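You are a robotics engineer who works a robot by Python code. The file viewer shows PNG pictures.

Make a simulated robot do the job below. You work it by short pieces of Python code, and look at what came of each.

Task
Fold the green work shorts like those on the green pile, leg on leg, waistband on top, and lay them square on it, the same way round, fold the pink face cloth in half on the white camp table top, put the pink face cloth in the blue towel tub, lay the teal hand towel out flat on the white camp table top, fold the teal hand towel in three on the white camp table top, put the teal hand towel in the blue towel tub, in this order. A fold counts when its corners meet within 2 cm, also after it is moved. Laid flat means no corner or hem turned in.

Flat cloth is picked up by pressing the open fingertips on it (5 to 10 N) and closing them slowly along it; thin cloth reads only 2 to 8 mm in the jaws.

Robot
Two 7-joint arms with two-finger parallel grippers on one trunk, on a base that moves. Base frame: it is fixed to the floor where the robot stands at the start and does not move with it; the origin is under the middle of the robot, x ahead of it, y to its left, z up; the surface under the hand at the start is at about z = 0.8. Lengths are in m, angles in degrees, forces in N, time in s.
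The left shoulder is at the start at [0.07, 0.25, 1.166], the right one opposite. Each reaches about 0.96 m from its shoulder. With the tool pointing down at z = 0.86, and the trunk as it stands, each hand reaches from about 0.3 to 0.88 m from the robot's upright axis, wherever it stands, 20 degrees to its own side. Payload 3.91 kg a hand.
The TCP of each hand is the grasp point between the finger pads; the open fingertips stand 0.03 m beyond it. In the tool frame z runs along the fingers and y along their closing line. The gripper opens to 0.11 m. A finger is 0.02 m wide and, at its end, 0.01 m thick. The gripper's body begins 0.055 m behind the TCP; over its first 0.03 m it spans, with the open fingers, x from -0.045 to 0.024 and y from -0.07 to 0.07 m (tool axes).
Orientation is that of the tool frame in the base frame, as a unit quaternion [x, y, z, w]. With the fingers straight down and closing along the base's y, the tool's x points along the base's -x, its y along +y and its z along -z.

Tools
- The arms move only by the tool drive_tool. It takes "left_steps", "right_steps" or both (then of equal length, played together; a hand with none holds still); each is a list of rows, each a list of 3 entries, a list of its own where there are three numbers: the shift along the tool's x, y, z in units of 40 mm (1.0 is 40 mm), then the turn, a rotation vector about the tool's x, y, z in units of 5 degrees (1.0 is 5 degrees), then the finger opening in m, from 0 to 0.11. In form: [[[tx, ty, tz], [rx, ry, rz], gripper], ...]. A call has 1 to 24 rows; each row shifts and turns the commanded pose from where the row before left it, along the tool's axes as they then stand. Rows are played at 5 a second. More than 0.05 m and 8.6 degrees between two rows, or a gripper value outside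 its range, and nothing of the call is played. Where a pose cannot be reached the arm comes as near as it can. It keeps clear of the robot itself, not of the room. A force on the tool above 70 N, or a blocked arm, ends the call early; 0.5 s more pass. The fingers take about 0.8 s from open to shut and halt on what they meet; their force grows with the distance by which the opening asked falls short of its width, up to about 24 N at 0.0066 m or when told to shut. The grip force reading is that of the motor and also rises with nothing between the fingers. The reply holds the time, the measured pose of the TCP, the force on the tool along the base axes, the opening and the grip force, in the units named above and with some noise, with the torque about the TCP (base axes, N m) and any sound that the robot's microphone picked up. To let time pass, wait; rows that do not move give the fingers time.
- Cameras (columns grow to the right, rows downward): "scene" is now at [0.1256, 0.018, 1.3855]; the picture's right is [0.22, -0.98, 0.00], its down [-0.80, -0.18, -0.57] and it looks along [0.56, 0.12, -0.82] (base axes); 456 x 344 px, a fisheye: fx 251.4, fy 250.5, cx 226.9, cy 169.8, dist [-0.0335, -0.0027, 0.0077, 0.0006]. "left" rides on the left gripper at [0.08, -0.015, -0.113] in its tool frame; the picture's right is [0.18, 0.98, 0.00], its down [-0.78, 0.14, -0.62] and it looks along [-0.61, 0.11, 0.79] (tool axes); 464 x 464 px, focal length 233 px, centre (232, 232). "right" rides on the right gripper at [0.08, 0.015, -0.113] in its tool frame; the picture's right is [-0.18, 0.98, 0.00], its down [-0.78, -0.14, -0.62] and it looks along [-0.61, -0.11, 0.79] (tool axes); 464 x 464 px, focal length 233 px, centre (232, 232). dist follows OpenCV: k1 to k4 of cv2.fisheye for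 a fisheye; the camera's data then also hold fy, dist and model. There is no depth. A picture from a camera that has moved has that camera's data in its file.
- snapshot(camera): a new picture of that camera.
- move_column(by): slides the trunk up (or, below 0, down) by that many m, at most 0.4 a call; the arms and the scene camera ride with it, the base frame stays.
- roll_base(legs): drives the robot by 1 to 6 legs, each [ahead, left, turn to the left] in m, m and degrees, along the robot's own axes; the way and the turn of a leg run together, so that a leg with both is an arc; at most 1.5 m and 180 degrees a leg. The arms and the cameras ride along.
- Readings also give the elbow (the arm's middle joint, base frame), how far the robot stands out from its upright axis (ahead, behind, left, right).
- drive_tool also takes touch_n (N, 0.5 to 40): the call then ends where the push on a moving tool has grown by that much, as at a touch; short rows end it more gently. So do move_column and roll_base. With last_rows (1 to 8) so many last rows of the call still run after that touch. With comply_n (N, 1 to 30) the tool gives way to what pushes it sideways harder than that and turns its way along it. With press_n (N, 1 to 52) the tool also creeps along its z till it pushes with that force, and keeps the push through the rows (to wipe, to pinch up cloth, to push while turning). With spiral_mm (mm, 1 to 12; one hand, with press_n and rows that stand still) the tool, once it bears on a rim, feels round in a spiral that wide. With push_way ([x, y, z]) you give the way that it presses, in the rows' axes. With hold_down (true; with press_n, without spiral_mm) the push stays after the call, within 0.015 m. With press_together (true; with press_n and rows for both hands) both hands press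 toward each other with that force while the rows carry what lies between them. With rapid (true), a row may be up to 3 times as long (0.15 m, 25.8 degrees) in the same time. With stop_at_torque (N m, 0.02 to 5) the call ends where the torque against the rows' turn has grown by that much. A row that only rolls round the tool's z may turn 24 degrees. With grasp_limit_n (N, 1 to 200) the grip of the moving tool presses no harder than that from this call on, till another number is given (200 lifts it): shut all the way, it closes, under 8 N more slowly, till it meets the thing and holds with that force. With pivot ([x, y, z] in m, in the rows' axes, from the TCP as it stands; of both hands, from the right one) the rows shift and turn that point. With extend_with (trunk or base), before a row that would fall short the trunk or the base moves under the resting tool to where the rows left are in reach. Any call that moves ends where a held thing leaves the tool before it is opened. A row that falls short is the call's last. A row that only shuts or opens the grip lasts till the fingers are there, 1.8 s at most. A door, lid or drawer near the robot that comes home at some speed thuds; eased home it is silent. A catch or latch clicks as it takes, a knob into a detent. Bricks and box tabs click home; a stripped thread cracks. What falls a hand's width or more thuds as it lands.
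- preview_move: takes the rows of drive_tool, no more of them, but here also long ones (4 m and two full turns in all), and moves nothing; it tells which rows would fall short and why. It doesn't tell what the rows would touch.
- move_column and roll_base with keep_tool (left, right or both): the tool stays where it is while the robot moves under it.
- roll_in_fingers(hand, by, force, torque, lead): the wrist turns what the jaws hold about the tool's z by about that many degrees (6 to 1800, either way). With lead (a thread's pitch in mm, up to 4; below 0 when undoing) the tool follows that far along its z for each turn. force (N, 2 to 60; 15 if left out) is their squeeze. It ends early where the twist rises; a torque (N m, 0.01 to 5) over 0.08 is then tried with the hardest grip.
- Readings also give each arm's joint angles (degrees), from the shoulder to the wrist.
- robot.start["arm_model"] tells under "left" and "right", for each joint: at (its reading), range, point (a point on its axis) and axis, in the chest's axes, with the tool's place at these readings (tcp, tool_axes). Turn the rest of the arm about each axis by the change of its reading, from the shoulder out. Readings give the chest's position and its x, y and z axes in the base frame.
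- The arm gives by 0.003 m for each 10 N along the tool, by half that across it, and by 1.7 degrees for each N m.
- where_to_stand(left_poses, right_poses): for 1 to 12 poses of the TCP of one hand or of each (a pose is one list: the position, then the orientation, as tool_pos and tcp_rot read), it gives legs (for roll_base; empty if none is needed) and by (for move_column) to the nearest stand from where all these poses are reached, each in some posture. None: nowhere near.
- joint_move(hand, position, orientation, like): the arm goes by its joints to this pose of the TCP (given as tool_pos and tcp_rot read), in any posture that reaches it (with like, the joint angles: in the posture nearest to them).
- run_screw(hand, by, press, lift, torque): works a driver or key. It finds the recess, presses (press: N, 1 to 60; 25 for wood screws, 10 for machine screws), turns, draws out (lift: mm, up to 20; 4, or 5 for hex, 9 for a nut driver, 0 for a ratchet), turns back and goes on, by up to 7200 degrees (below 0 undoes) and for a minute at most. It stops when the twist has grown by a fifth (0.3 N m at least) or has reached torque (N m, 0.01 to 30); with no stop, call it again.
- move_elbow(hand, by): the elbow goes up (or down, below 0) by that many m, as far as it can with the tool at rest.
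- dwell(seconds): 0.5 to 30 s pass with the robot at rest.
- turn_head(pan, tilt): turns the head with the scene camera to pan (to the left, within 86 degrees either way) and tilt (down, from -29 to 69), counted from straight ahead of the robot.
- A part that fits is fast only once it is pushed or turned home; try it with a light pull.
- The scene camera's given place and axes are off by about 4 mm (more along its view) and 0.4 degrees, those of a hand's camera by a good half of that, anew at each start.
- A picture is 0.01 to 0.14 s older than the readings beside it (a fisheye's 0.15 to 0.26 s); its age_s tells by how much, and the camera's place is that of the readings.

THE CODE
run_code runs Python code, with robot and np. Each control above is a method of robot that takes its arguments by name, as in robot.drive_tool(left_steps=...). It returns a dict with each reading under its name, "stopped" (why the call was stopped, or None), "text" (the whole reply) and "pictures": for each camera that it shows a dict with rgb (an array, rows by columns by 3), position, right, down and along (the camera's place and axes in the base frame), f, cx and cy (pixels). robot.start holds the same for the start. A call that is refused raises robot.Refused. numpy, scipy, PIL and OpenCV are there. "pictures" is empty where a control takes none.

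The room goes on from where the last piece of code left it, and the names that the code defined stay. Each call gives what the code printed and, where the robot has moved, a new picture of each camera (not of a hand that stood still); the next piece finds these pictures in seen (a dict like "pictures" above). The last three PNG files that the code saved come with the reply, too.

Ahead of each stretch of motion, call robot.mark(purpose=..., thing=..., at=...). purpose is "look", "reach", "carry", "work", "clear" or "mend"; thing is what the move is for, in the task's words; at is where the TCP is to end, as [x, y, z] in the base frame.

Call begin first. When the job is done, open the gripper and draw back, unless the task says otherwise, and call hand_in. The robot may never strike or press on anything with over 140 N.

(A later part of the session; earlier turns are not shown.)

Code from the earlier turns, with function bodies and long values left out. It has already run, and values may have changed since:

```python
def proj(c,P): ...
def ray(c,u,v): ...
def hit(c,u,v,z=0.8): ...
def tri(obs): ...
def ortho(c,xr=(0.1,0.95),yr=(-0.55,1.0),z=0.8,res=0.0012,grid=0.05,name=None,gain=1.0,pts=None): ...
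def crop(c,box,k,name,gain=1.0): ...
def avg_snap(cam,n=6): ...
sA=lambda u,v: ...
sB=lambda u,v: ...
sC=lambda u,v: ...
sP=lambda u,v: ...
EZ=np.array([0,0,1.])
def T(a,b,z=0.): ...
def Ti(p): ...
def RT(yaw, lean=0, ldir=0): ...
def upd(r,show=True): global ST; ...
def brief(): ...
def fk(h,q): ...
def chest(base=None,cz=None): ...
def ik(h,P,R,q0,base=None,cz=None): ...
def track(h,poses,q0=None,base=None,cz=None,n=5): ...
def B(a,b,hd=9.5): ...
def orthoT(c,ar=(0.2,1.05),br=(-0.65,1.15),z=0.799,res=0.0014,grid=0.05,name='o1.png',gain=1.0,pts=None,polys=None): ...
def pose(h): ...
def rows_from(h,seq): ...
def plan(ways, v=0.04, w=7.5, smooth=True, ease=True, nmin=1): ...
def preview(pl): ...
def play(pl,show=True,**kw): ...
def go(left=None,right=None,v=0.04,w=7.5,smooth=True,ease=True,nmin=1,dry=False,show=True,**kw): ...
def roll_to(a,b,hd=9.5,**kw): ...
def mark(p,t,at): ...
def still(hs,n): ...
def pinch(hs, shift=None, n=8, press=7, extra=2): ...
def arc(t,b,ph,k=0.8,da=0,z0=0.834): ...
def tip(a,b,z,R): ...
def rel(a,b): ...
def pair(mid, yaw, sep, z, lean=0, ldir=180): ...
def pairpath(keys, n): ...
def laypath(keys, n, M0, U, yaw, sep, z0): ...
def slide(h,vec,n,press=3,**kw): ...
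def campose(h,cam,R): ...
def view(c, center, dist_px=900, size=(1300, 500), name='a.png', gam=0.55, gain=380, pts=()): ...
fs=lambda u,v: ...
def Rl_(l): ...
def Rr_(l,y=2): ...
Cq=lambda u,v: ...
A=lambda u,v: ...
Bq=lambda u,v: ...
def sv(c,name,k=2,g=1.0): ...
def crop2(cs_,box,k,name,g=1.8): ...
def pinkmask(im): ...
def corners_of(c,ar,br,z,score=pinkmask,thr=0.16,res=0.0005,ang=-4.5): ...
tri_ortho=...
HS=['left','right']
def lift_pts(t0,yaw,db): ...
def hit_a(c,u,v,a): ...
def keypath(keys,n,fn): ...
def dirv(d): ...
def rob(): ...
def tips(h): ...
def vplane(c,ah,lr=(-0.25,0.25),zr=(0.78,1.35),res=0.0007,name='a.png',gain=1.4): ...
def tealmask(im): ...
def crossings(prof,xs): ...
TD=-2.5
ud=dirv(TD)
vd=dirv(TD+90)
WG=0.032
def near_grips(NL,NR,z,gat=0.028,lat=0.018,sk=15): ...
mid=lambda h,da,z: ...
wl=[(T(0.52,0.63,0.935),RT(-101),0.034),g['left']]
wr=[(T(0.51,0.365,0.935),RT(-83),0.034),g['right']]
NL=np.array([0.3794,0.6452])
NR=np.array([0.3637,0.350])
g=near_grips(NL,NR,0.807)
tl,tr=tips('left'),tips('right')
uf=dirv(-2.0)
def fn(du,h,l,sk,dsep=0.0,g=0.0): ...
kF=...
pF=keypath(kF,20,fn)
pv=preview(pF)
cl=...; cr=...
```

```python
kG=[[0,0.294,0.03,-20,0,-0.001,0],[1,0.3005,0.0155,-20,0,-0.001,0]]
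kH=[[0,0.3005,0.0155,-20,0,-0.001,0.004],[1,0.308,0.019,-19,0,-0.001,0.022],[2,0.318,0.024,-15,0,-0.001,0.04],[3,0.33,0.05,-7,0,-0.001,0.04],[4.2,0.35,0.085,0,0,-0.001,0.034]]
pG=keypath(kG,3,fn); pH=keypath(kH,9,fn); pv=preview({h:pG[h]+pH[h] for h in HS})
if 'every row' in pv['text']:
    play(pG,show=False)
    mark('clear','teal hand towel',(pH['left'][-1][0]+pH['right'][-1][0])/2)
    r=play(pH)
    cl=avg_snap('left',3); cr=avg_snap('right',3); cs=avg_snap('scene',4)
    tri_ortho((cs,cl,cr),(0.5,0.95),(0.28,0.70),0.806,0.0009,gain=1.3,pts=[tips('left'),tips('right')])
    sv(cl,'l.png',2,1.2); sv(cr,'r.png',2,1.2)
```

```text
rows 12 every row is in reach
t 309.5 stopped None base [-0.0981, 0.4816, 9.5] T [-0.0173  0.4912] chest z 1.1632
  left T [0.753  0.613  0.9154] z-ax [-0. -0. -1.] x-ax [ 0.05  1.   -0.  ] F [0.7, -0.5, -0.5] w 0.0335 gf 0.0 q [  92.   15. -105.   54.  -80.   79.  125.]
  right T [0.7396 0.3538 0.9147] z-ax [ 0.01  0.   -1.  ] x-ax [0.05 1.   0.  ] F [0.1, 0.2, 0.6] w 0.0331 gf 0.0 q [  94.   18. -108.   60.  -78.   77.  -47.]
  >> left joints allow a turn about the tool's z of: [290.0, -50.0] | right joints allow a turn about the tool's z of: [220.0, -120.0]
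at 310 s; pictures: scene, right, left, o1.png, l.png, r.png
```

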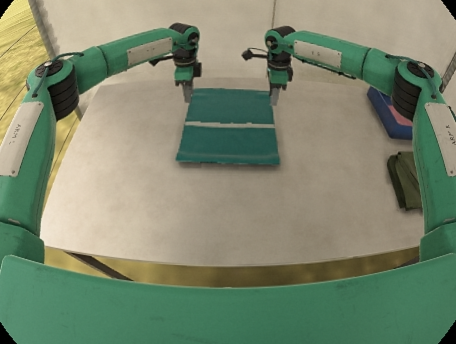

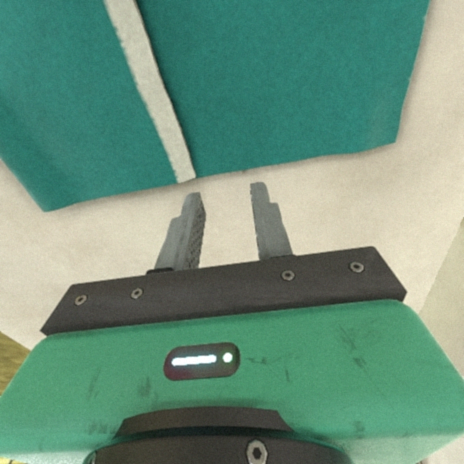

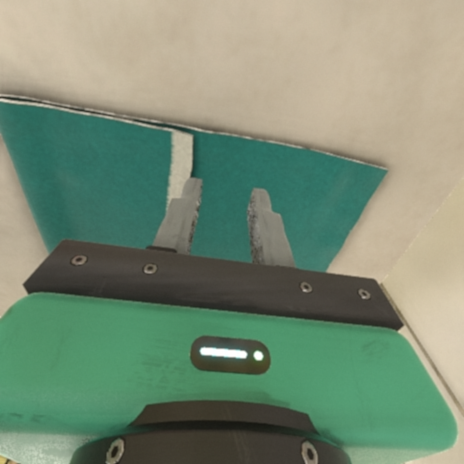

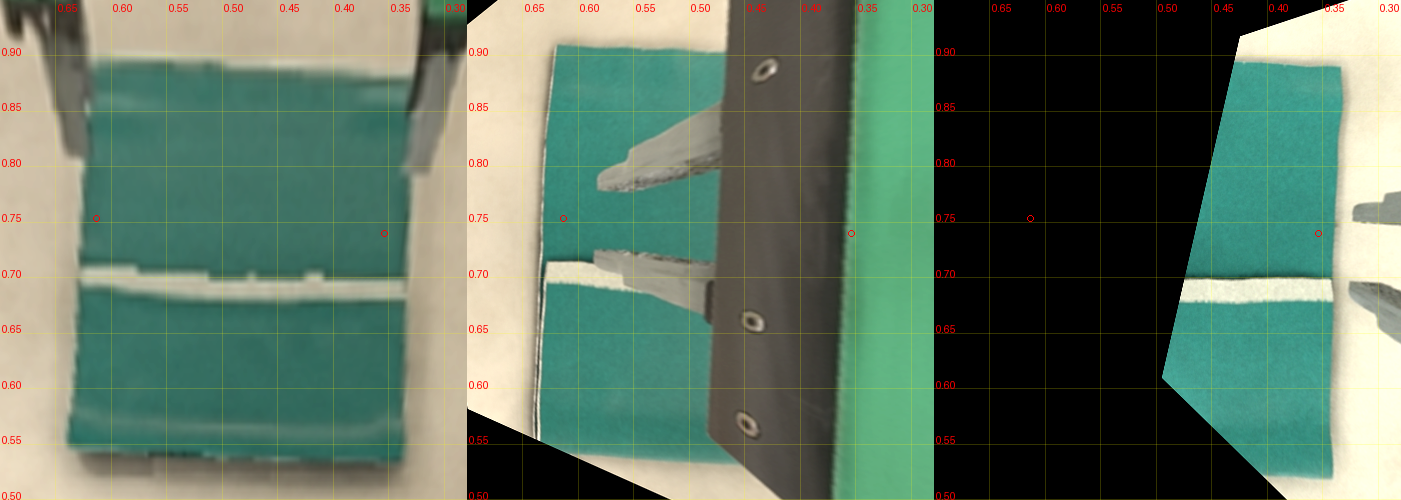

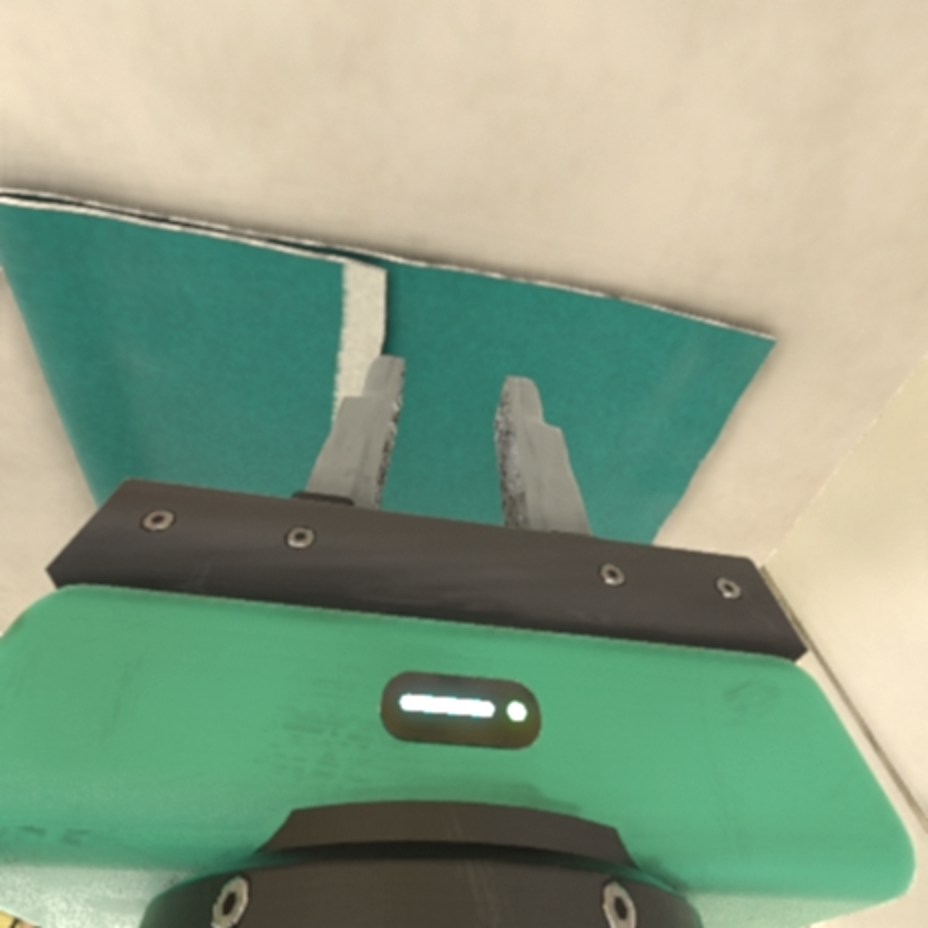

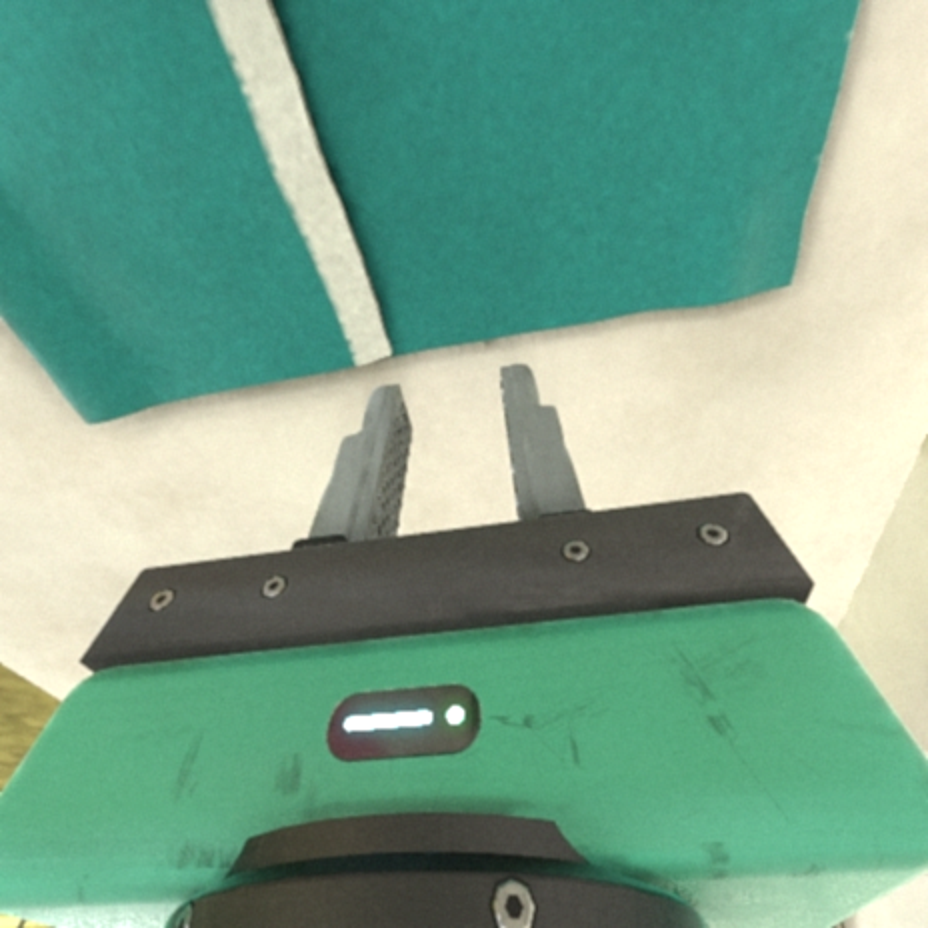

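```python
HL=np.array([0.7135,0.6355]); HR=np.array([0.698,0.3415])
Rm=RT(TD-90,1.0,TD+180)
def hem_grip(C,sg,z): return (tip(*(C-ud*0.027+vd*sg*0.017+ud*0.016),z,Rm),Rm,0.032)
mark('mend','teal hand towel',T(*((HL+HR)/2),0.838))
go(left=[hem_grip(HL,-1,0.84),hem_grip(HL,-1,0.812)],right=[hem_grip(HR,1,0.84),hem_grip(HR,1,0.812)],v=0.02,show=False)
r=upd(robot.drive_tool(**still(HS,4),press_n=6))
cl0=avg_snap('left',2)
r=pinch(HS,shift={h:-T(*ud)*0.0135 for h in HS},n=6,press=6)
cl=avg_snap('left',3); cr=avg_snap('right',3)
crop2([cl0,cl,cr],(160,130,300,250),3,'a.png',1.2)
```

```text
t 312.8 stopped None base [-0.0981, 0.4816, 9.5] T [-0.0173  0.4912] chest z 1.1654
  left T [0.7021 0.619  0.8378] z-ax [-0.02  0.   -1.  ] x-ax [ 0.04  1.   -0.  ] F [0.1, 0.2, 4.4] w 0.0316 gf 0.1 q [  88.   19. -109.   65.  -83.   72.  132.]
  right T [0.6871 0.3591 0.8387] z-ax [-0.02 -0.   -1.  ] x-ax [ 0.04  1.   -0.  ] F [0.4, -0.1, 3.8] w 0.0304 gf 0.6 q [  89.   21. -110.   69.  -83.   71.  -40.]
  >> left joints allow a turn about the tool's z of: [300.0, -40.0] | right joints allow a turn about the tool's z of: [210.0, -130.0]
t 314.7 stopped None base [-0.0981, 0.4816, 9.5] T [-0.0173  0.4912] chest z 1.1653
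  left T [0.6886 0.6191 0.8378] z-ax [-0.02  0.   -1.  ] x-ax [0.04 1.   0.  ] F [2.6, -0.5, 5.4] w 0.0 gf 18.3 q [  88.   21. -109.   69.  -84.   72.  135.]
  right T [0.6739 0.3601 0.8388] z-ax [-0.02  0.   -1.  ] x-ax [0.05 1.   0.  ] F [-0.6, 1.1, 5.1] w 0.0047 gf 23.8 q [  90.   22. -110.   73.  -83.   71.  -38.]
  >> left joints allow a turn about the tool's z of: [300.0, -40.0] | right joints allow a turn about the tool's z of: [210.0, -130.0]
at 315 s; pictures: scene, right, left, a.png
```

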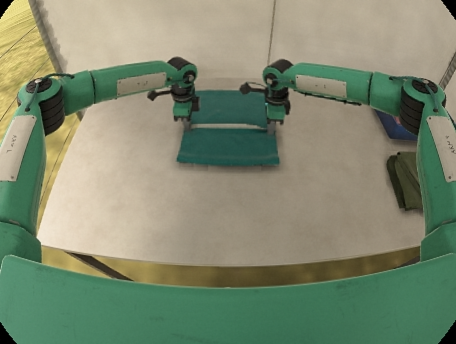

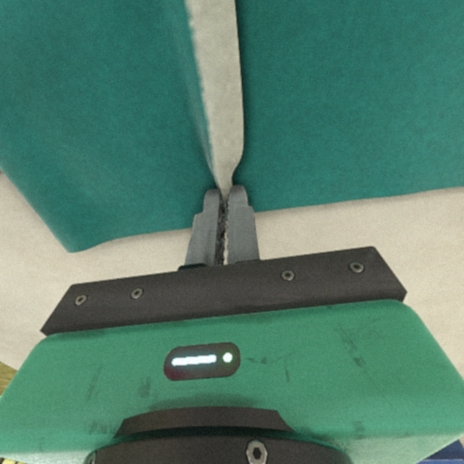

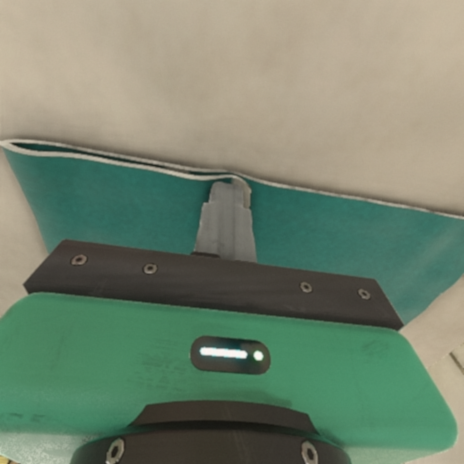

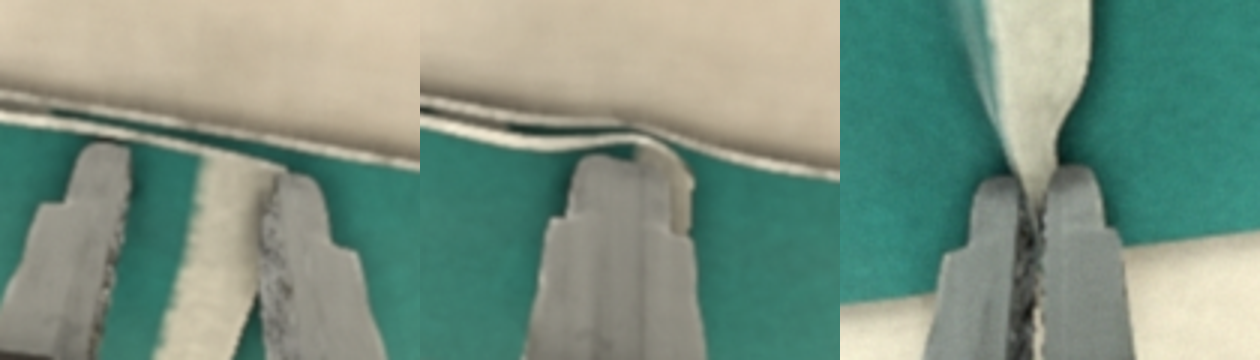

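```python
cl=avg_snap('left',5); cs=avg_snap('scene',4)
crop2([cl],(130,130,330,250),6,'a.png',1.3); crop2([cs],(165,95,295,175),9,'b.png',1.5)
```

```text
at 315 s; pictures: a.png, b.png
```

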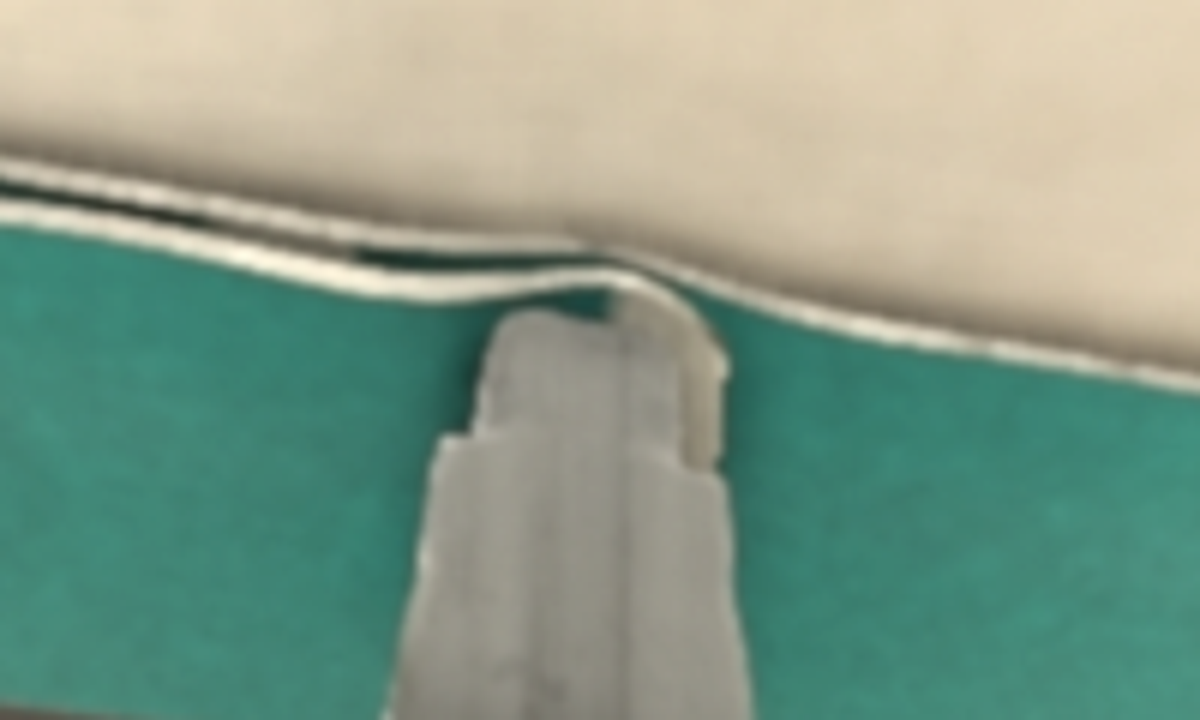

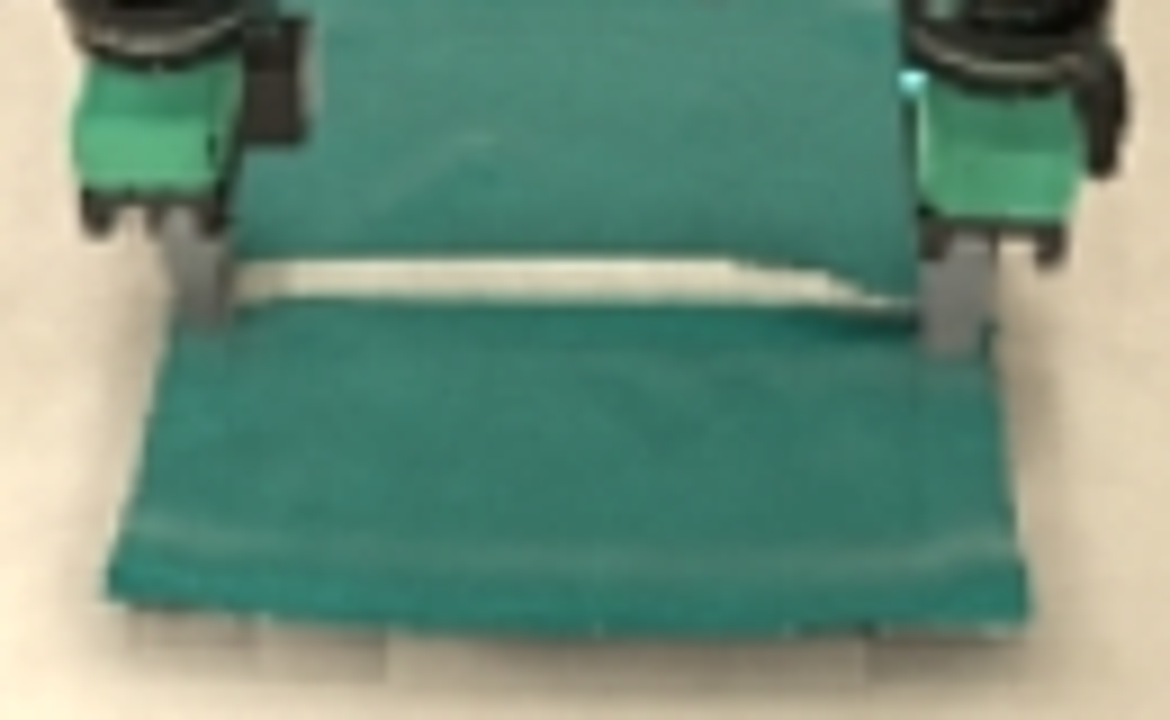

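```python
Rm2=RT(TD-90,2.0,TD+180)
P,R=pose('left')
mark('mend','teal hand towel',T(0.69,0.619,0.838))
go(left=[(P+EZ*0.008,R,0.0),(tip(0.702,0.619,0.823,Rm2),Rm2,0.035)],v=0.008,nmin=4)
cl=avg_snap('left',5)
orthoT(cl,(0.65,0.77),(0.56,0.68),0.808,0.0002,0.01,'o1.png',1.1,pts=[tips('left')]); crop2([cl],(130,130,330,250),5,'a.png',1.3)
```

```text
t 316.9 stopped None base [-0.0981, 0.4816, 9.5] T [-0.0173  0.4912] chest z 1.1654
  left T [0.7034 0.6198 0.8504] z-ax [-0.04 -0.   -1.  ] x-ax [ 0.04  1.   -0.  ] F [0.6, 0.2, -0.4] w 0.0351 gf 0.1 q [  89.   19. -108.   65.  -82.   74.  132.]
  right T [0.6739 0.3602 0.8388] z-ax [-0.03  0.   -1.  ] x-ax [0.05 1.   0.  ] F [-0.5, 0.7, 5.1] w 0.0047 gf 23.9 q [  90.   22. -110.   73.  -83.   71.  -38.]
  >> left joints allow a turn about the tool's z of: [300.0, -40.0]
at 317 s; pictures: scene, left, o1.png, a.png
```

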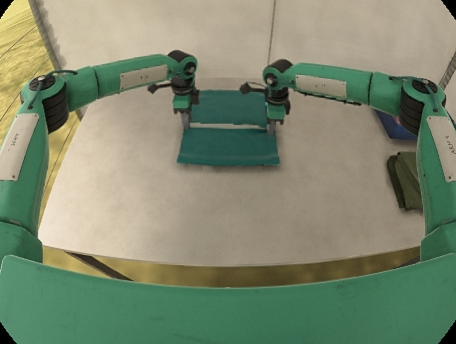

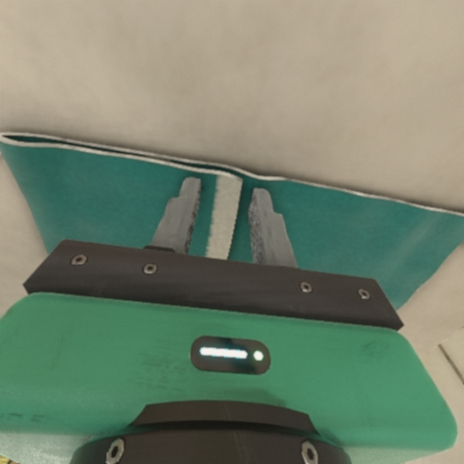

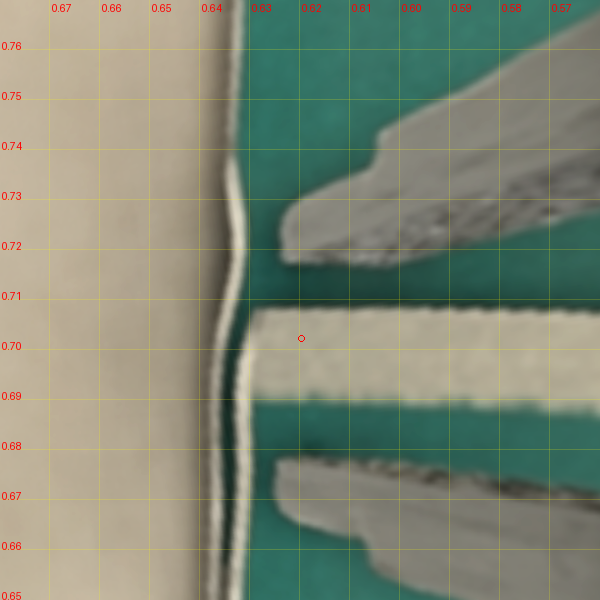

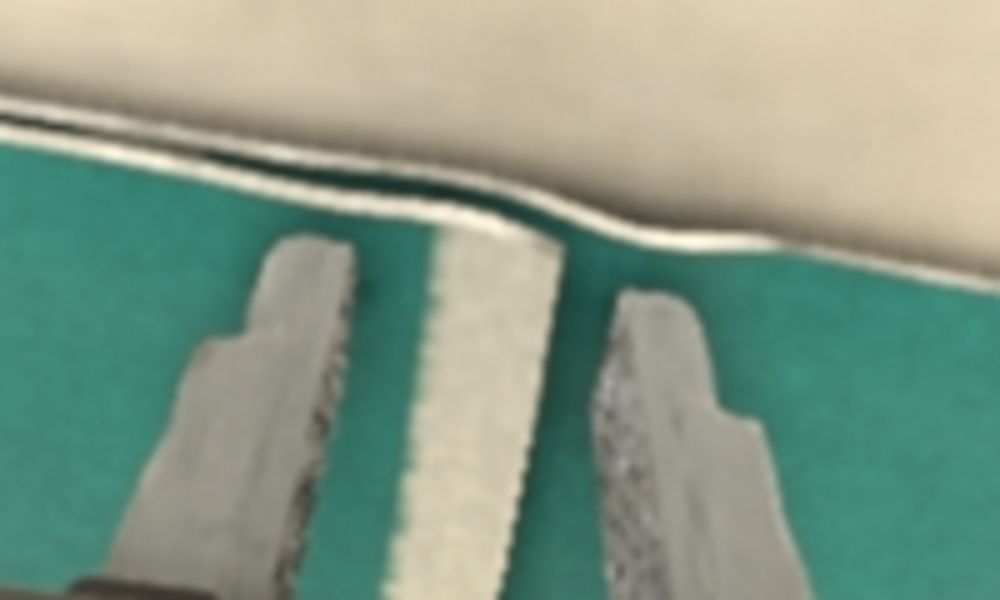

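```python
go(left=[(tip(0.698,0.616,0.811,Rm2),Rm2,0.035)],v=0.01,show=False)
r=upd(robot.drive_tool(**still(['left'],4),press_n=7))
cl0=avg_snap('left',2)
r=pinch(['left'],shift={'left':-T(*ud)*0.015},n=7,press=7)
cl=avg_snap('left',3); cr=avg_snap('right',3)
crop2([cl0,cl,cr],(160,130,300,250),3,'a.png',1.2)
```

```text
t 318.7 stopped None base [-0.0981, 0.4817, 9.5] T [-0.0173  0.4913] chest z 1.1655
  left T [0.6996 0.6155 0.8361] z-ax [-0.04 -0.   -1.  ] x-ax [ 0.04  1.   -0.  ] F [0.4, 0.6, 5.8] w 0.0351 gf 0.1 q [  88.   19. -108.   64.  -82.   73.  132.]
  right T [0.6738 0.3601 0.8389] z-ax [-0.02  0.   -1.  ] x-ax [0.05 1.   0.  ] F [-0.3, 1.2, 4.9] w 0.0047 gf 23.8 q [  90.   22. -110.   73.  -83.   71.  -38.]
  >> left joints allow a turn about the tool's z of: [300.0, -40.0]
t 320.8 stopped None base [-0.0981, 0.4816, 9.5] T [-0.0173  0.4912] chest z 1.1654
  left T [0.685  0.6161 0.8366] z-ax [-0.04  0.01 -1.  ] x-ax [0.05 1.   0.  ] F [2.5, 0.4, 6.9] w 0.0047 gf 23.9 q [  88.   20. -109.   69.  -83.   73.  135.]
  right T [0.6738 0.3601 0.839 ] z-ax [-0.02  0.   -1.  ] x-ax [0.05 1.   0.  ] F [-0.1, 1.2, 4.6] w 0.0047 gf 23.9 q [  90.   22. -110.   73.  -83.   71.  -38.]
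  >> left joints allow a turn about the tool's z of: [300.0, -40.0]
at 321 s; pictures: scene, left, a.png
```

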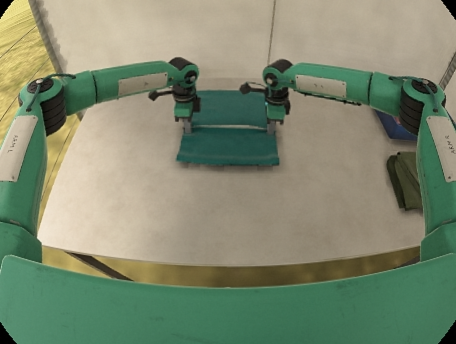

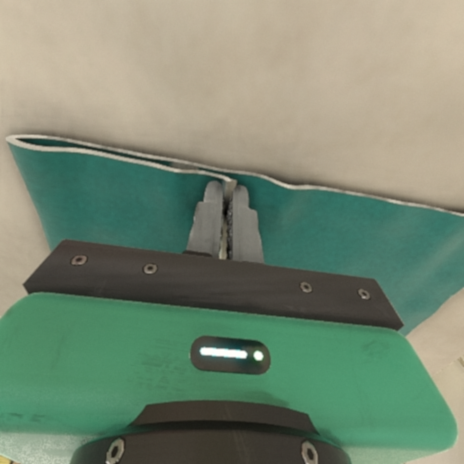

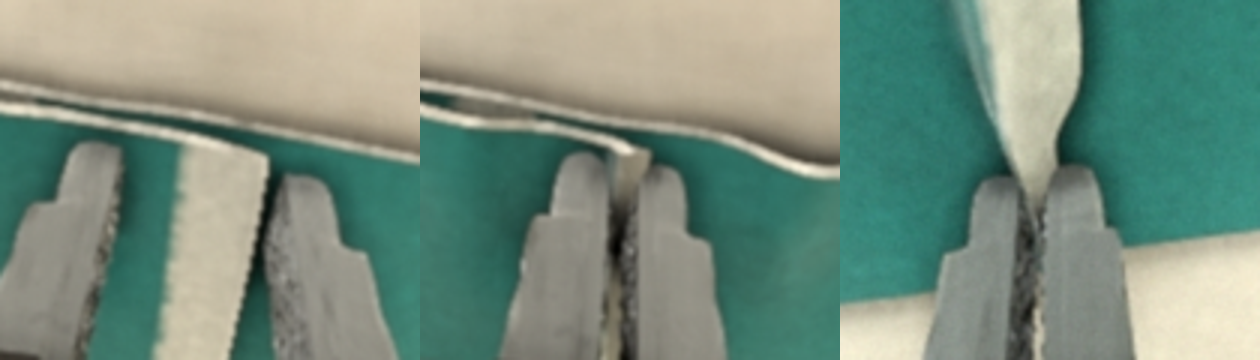

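```python
tl,tr=tips('left'),tips('right'); print(tl,tr)
def fn(k,h,l,ex=0.0,g=0.0):
    R=RT(TD-90,l,TD)
    return {'left':(tip(*(tl[:2]+uf*(k*0.025+ex)+vd*0.001*k),0.80+h,R),R,g),'right':(tip(*(tr[:2]+uf*(k*0.0175+ex)),0.80+h,R),R,g)}
kF=[[0,0,0.008,-1.5],[1,0.1,0.028,0],[2,0.7,0.03,3],[3,1.0,0.016,5]]
pF=keypath(kF,8,fn)
mark('mend','teal hand towel',(pF['left'][-1][0]+pF['right'][-1][0])/2)
r=play(pF)
cl=avg_snap('left',3); cr=avg_snap('right',3); cs=avg_snap('scene',4)
tri_ortho((cs,cl,cr),(0.5,0.95),(0.28,0.70),0.804,0.0009,gain=1.3,pts=[tips('left'),tips('right')])
sv(cl,'l.png',2,1.2); sv(cr,'r.png',2,1.2)
```

```text
[0.6839 0.6162 0.8066] [0.6731 0.3602 0.809 ]
t 322.9 stopped None base [-0.0981, 0.4816, 9.5] T [-0.0173  0.4912] chest z 1.1654
  left T [0.7058 0.6166 0.8427] z-ax [ 0.09 -0.   -1.  ] x-ax [0.04 1.   0.  ] F [0.7, -1.3, -0.2] w 0.0047 gf 24.1 q [  89.   21. -109.   70.  -88.   68.  137.]
  right T [0.6879 0.3592 0.8435] z-ax [ 0.08 -0.   -1.  ] x-ax [0.04 1.   0.  ] F [-0.1, 1.2, 0.6] w 0.0043 gf 23.4 q [  90.   23. -111.   75.  -88.   67.  -35.]
  >> left joints allow a turn about the tool's z of: [300.0, -30.0] | right joints allow a turn about the tool's z of: [210.0, -130.0]
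at 323 s; pictures: scene, right, left, o1.png, l.png, r.png
```

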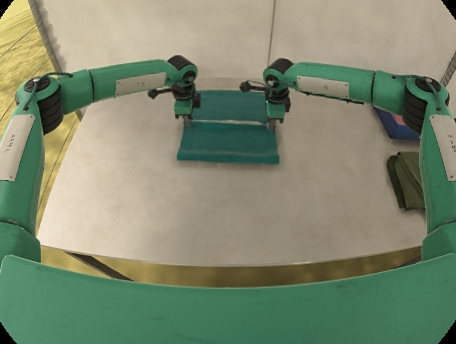

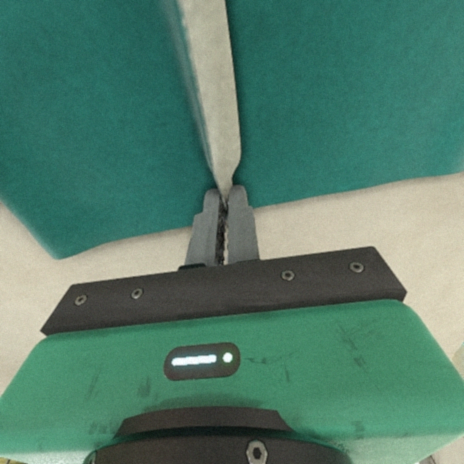

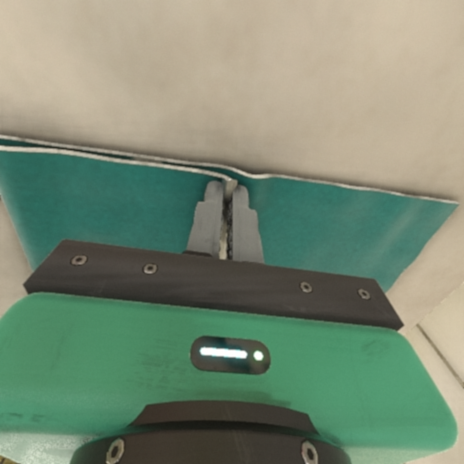

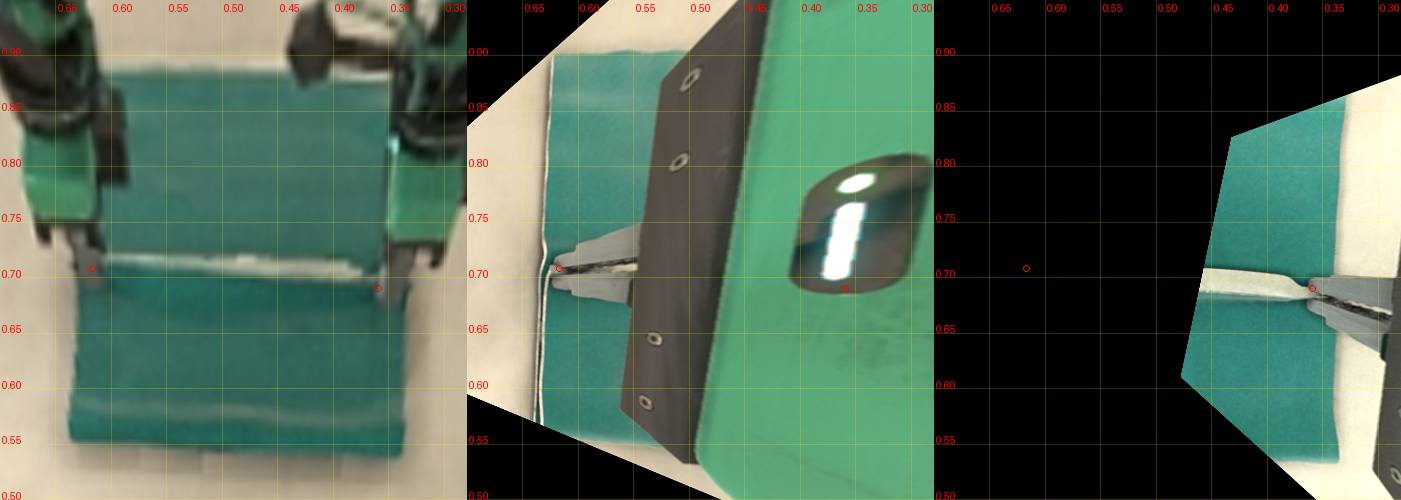

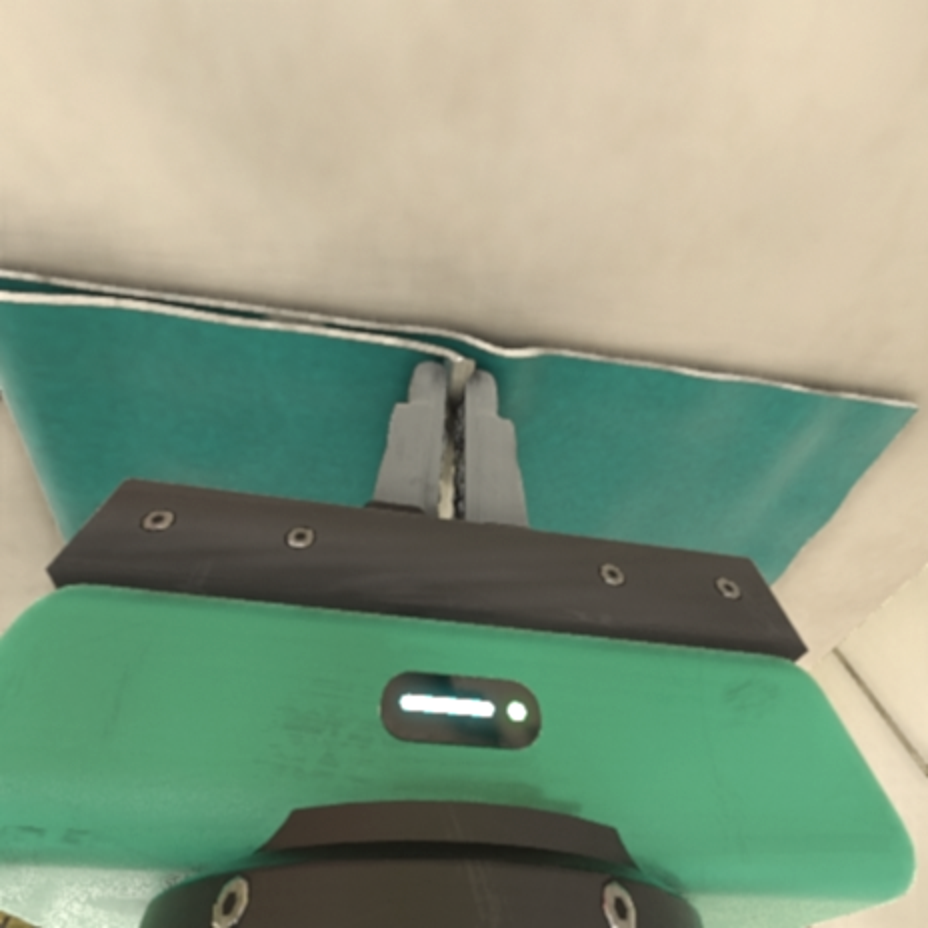

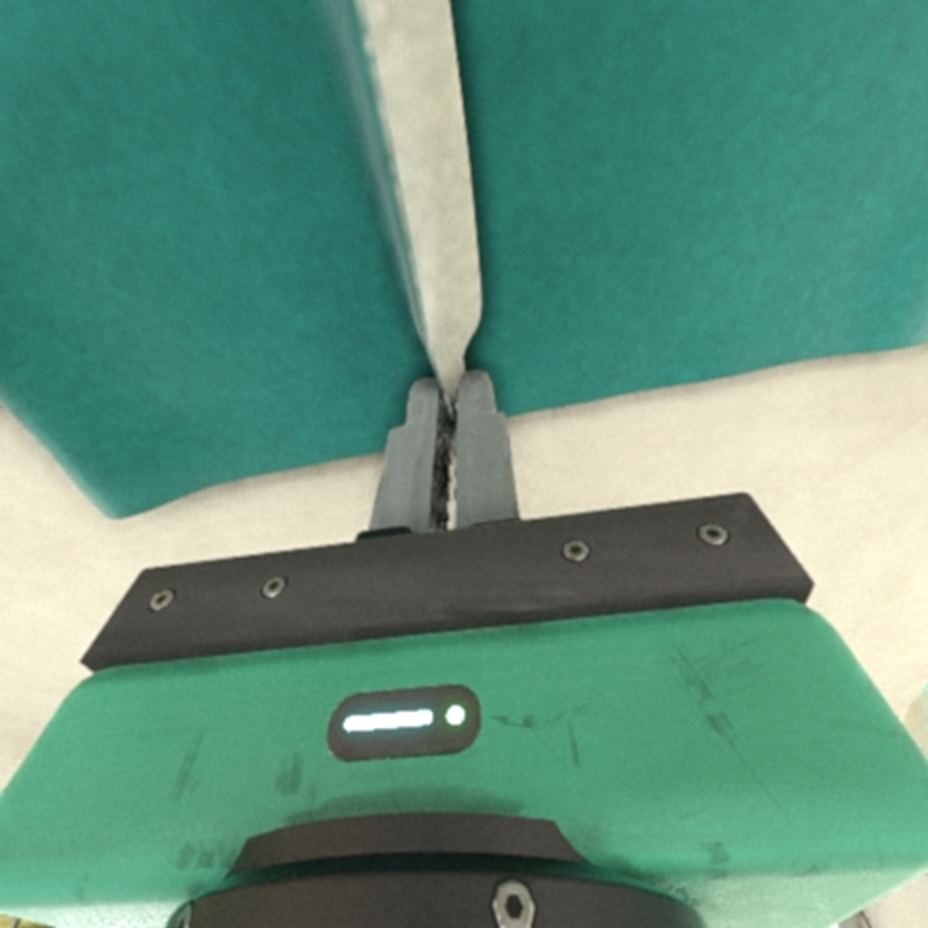

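```python
kH=[[0,1,0.015,5,0,0.004],[1,1,0.016,5,0.008,0.02],[2,1,0.018,5,0.016,0.036],[3,1,0.045,2,0.02,0.036],[4.2,1,0.08,0,0.025,0.034]]
pH=keypath(kH,8,fn)
mark('clear','teal hand towel',(pH['left'][-1][0]+pH['right'][-1][0])/2)
r=play(pH)
cl=avg_snap('left',3); cr=avg_snap('right',3); cs=avg_snap('scene',4)
tri_ortho((cs,cl,cr),(0.5,0.95),(0.28,0.70),0.806,0.0009,gain=1.3,pts=[tips('left'),tips('right')])
sv(cl,'l.png',2,1.2); sv(cr,'r.png',2,1.2)
```

```text
t 325.0 stopped None base [-0.0981, 0.4816, 9.5] T [-0.0173  0.4912] chest z 1.1654
  left T [0.7338 0.6153 0.9093] z-ax [ 0. -0. -1.] x-ax [ 0.04  1.   -0.  ] F [0.7, -0.1, -0.3] w 0.0355 gf 0.0 q [  92.   18. -105.   60.  -81.   78.  129.]
  right T [0.7154 0.3586 0.9102] z-ax [ 0. -0. -1.] x-ax [ 0.05  1.   -0.  ] F [0.2, 0.4, 0.4] w 0.0335 gf 0.0 q [  94.   20. -107.   66.  -81.   77.  -43.]
  >> left joints allow a turn about the tool's z of: [300.0, -40.0] | right joints allow a turn about the tool's z of: [220.0, -120.0]
at 325 s; pictures: scene, right, left, o1.png, l.png, r.png
```

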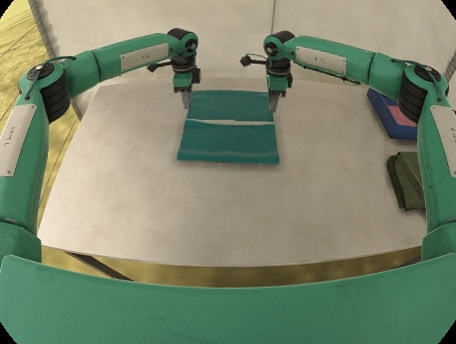

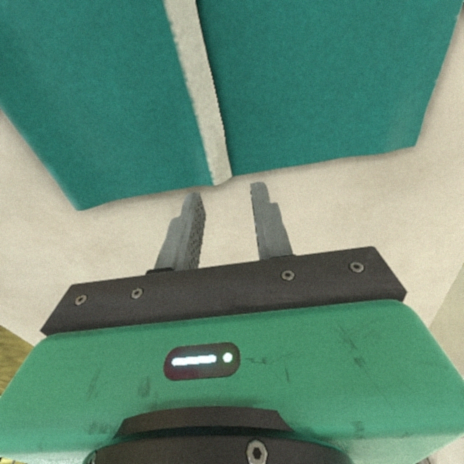

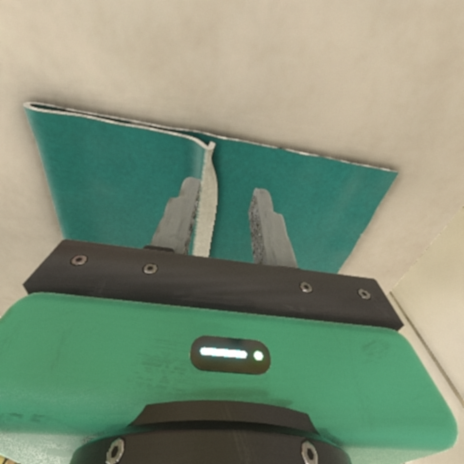

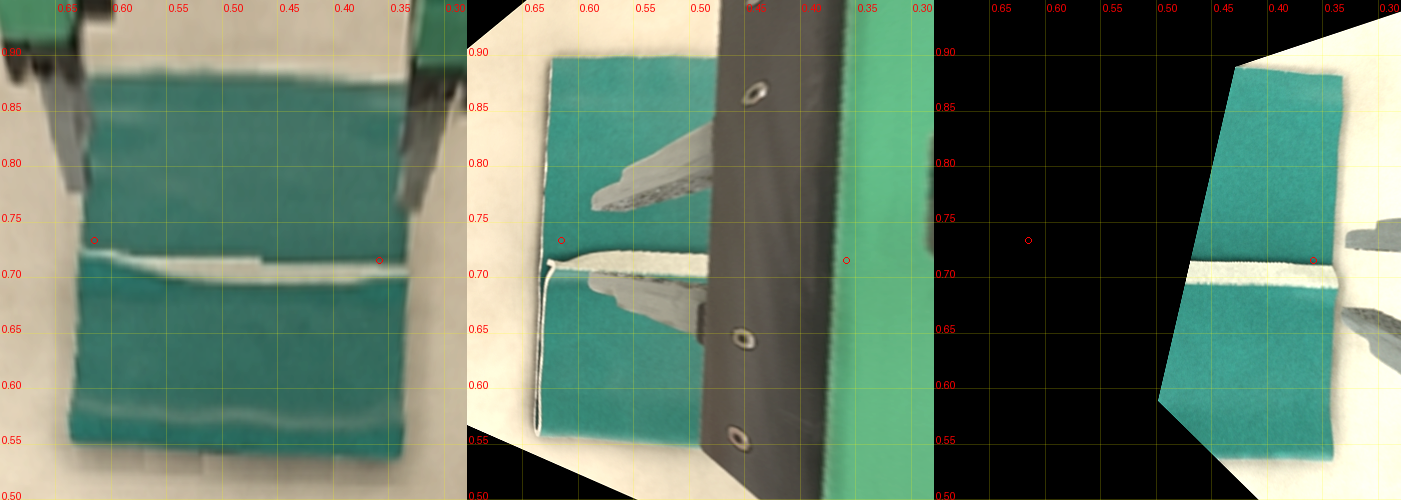

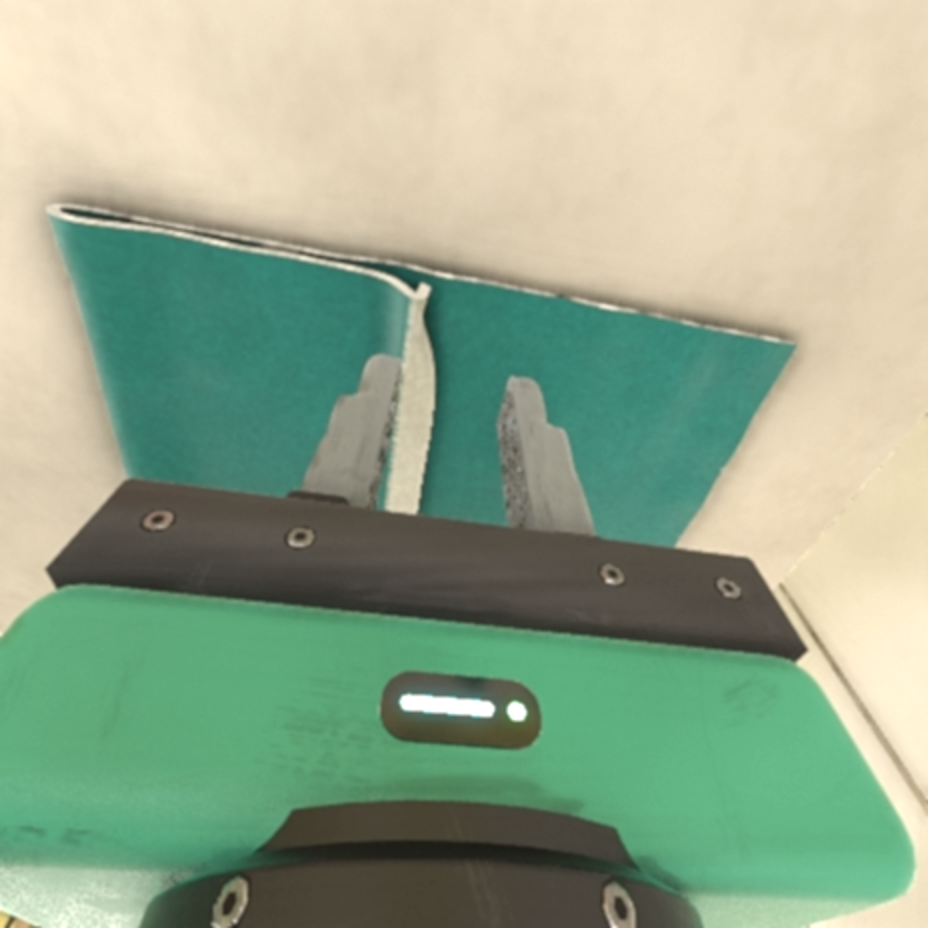

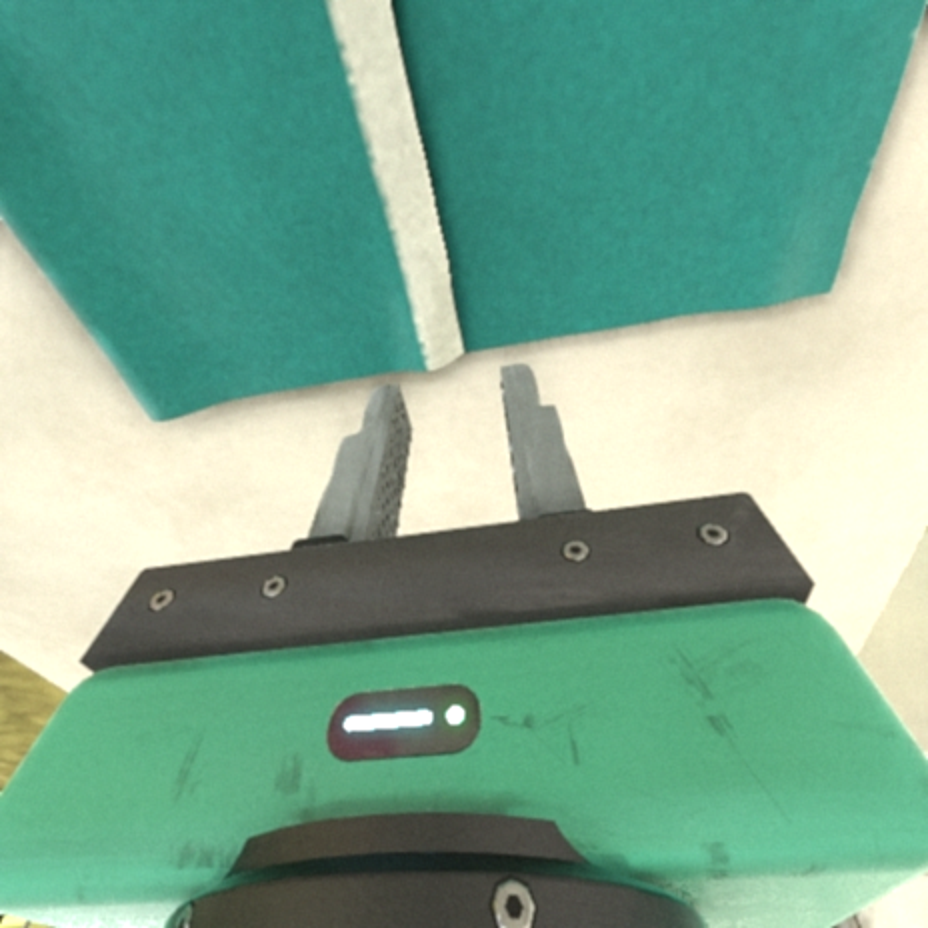

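```python
cl=avg_snap('left',6)
crop2([cl],(165,120,255,200),12,'a.png',1.3)
for nm,(u,v) in dict(apex=(209.3,148.5),foot=(212.5,142.5),slope0=(186,135)).items():
    print(nm,[np.round(Ti(hit(cl,u,v,z)),4).tolist() for z in (0.808,0.815,0.822)])
```

```text
apex [[0.7125, 0.6224, 0.808], [0.7128, 0.6248, 0.815], [0.7131, 0.6272, 0.822]]
foot [[0.7149, 0.6281, 0.808], [0.7151, 0.6303, 0.815], [0.7154, 0.6325, 0.822]]
slope0 [[0.6913, 0.6314, 0.808], [0.6923, 0.6335, 0.815], [0.6933, 0.6356, 0.822]]
at 325 s; pictures: a.png
```

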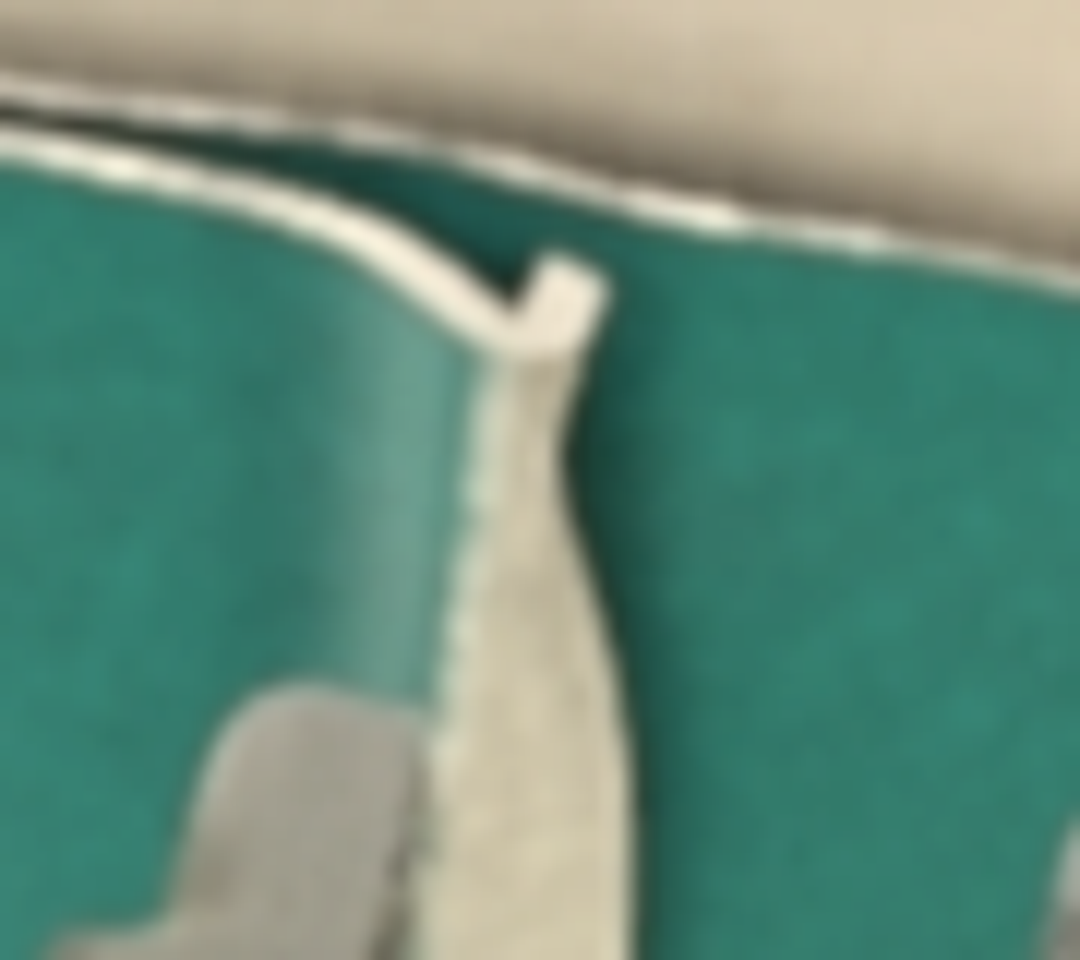

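```python
Rv=RT(TD-90)
mark('mend','teal hand towel',tip(0.71,0.626,0.8105,Rv))
W_=[(0.719,0.597,0.838,0.0),(0.712,0.598,0.8112,0.0),(0.707,0.625,0.8108,0.0),(0.712,0.627,0.813,0.0),(0.73,0.618,0.875,0.02)]
ways=[(tip(a,b,z,Rv),Rv,g) for a,b,z,g in W_]
p1=plan({'left':ways[:1]},v=0.012,nmin=5,ease=False)
seq=p1['left']
def lin(w0,w1,n): return [(w0[0]+(w1[0]-w0[0])*t,w1[1],w0[2]+(w1[2]-w0[2])*t) for t in np.linspace(0,1,n+1)[1:]]
seq+=lin(ways[0],ways[1],4)+lin(ways[1],ways[2],4)+lin(ways[2],ways[3],2)+lin(ways[3],ways[4],3)
r=play({'left':seq})
cl=avg_snap('left',4); cs=avg_snap('scene',4)
crop2([cl],(120,100,300,220),7,'a.png',1.3)
tri_ortho((cs,cl),(0.5,0.95),(0.28,0.70),0.806,0.0007,gain=1.3)
```

```text
t 329.0 stopped None base [-0.0981, 0.4816, 9.5] T [-0.0173  0.4912] chest z 1.1654
  left T [0.7301 0.6181 0.9055] z-ax [-0.01  0.   -1.  ] x-ax [0.05 1.   0.  ] F [0.6, -0.2, -0.2] w 0.0199 gf 0.0 q [  92.   18. -105.   61.  -81.   78.  129.]
  right T [0.7152 0.3585 0.9099] z-ax [ 0. -0. -1.] x-ax [ 0.05  1.   -0.  ] F [0.1, 0.3, 0.5] w 0.0335 gf 0.2 q [  94.   20. -107.   66.  -81.   77.  -43.]
  >> left joints allow a turn about the tool's z of: [300.0, -40.0]
at 329 s; pictures: scene, left, a.png, o1.png
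```

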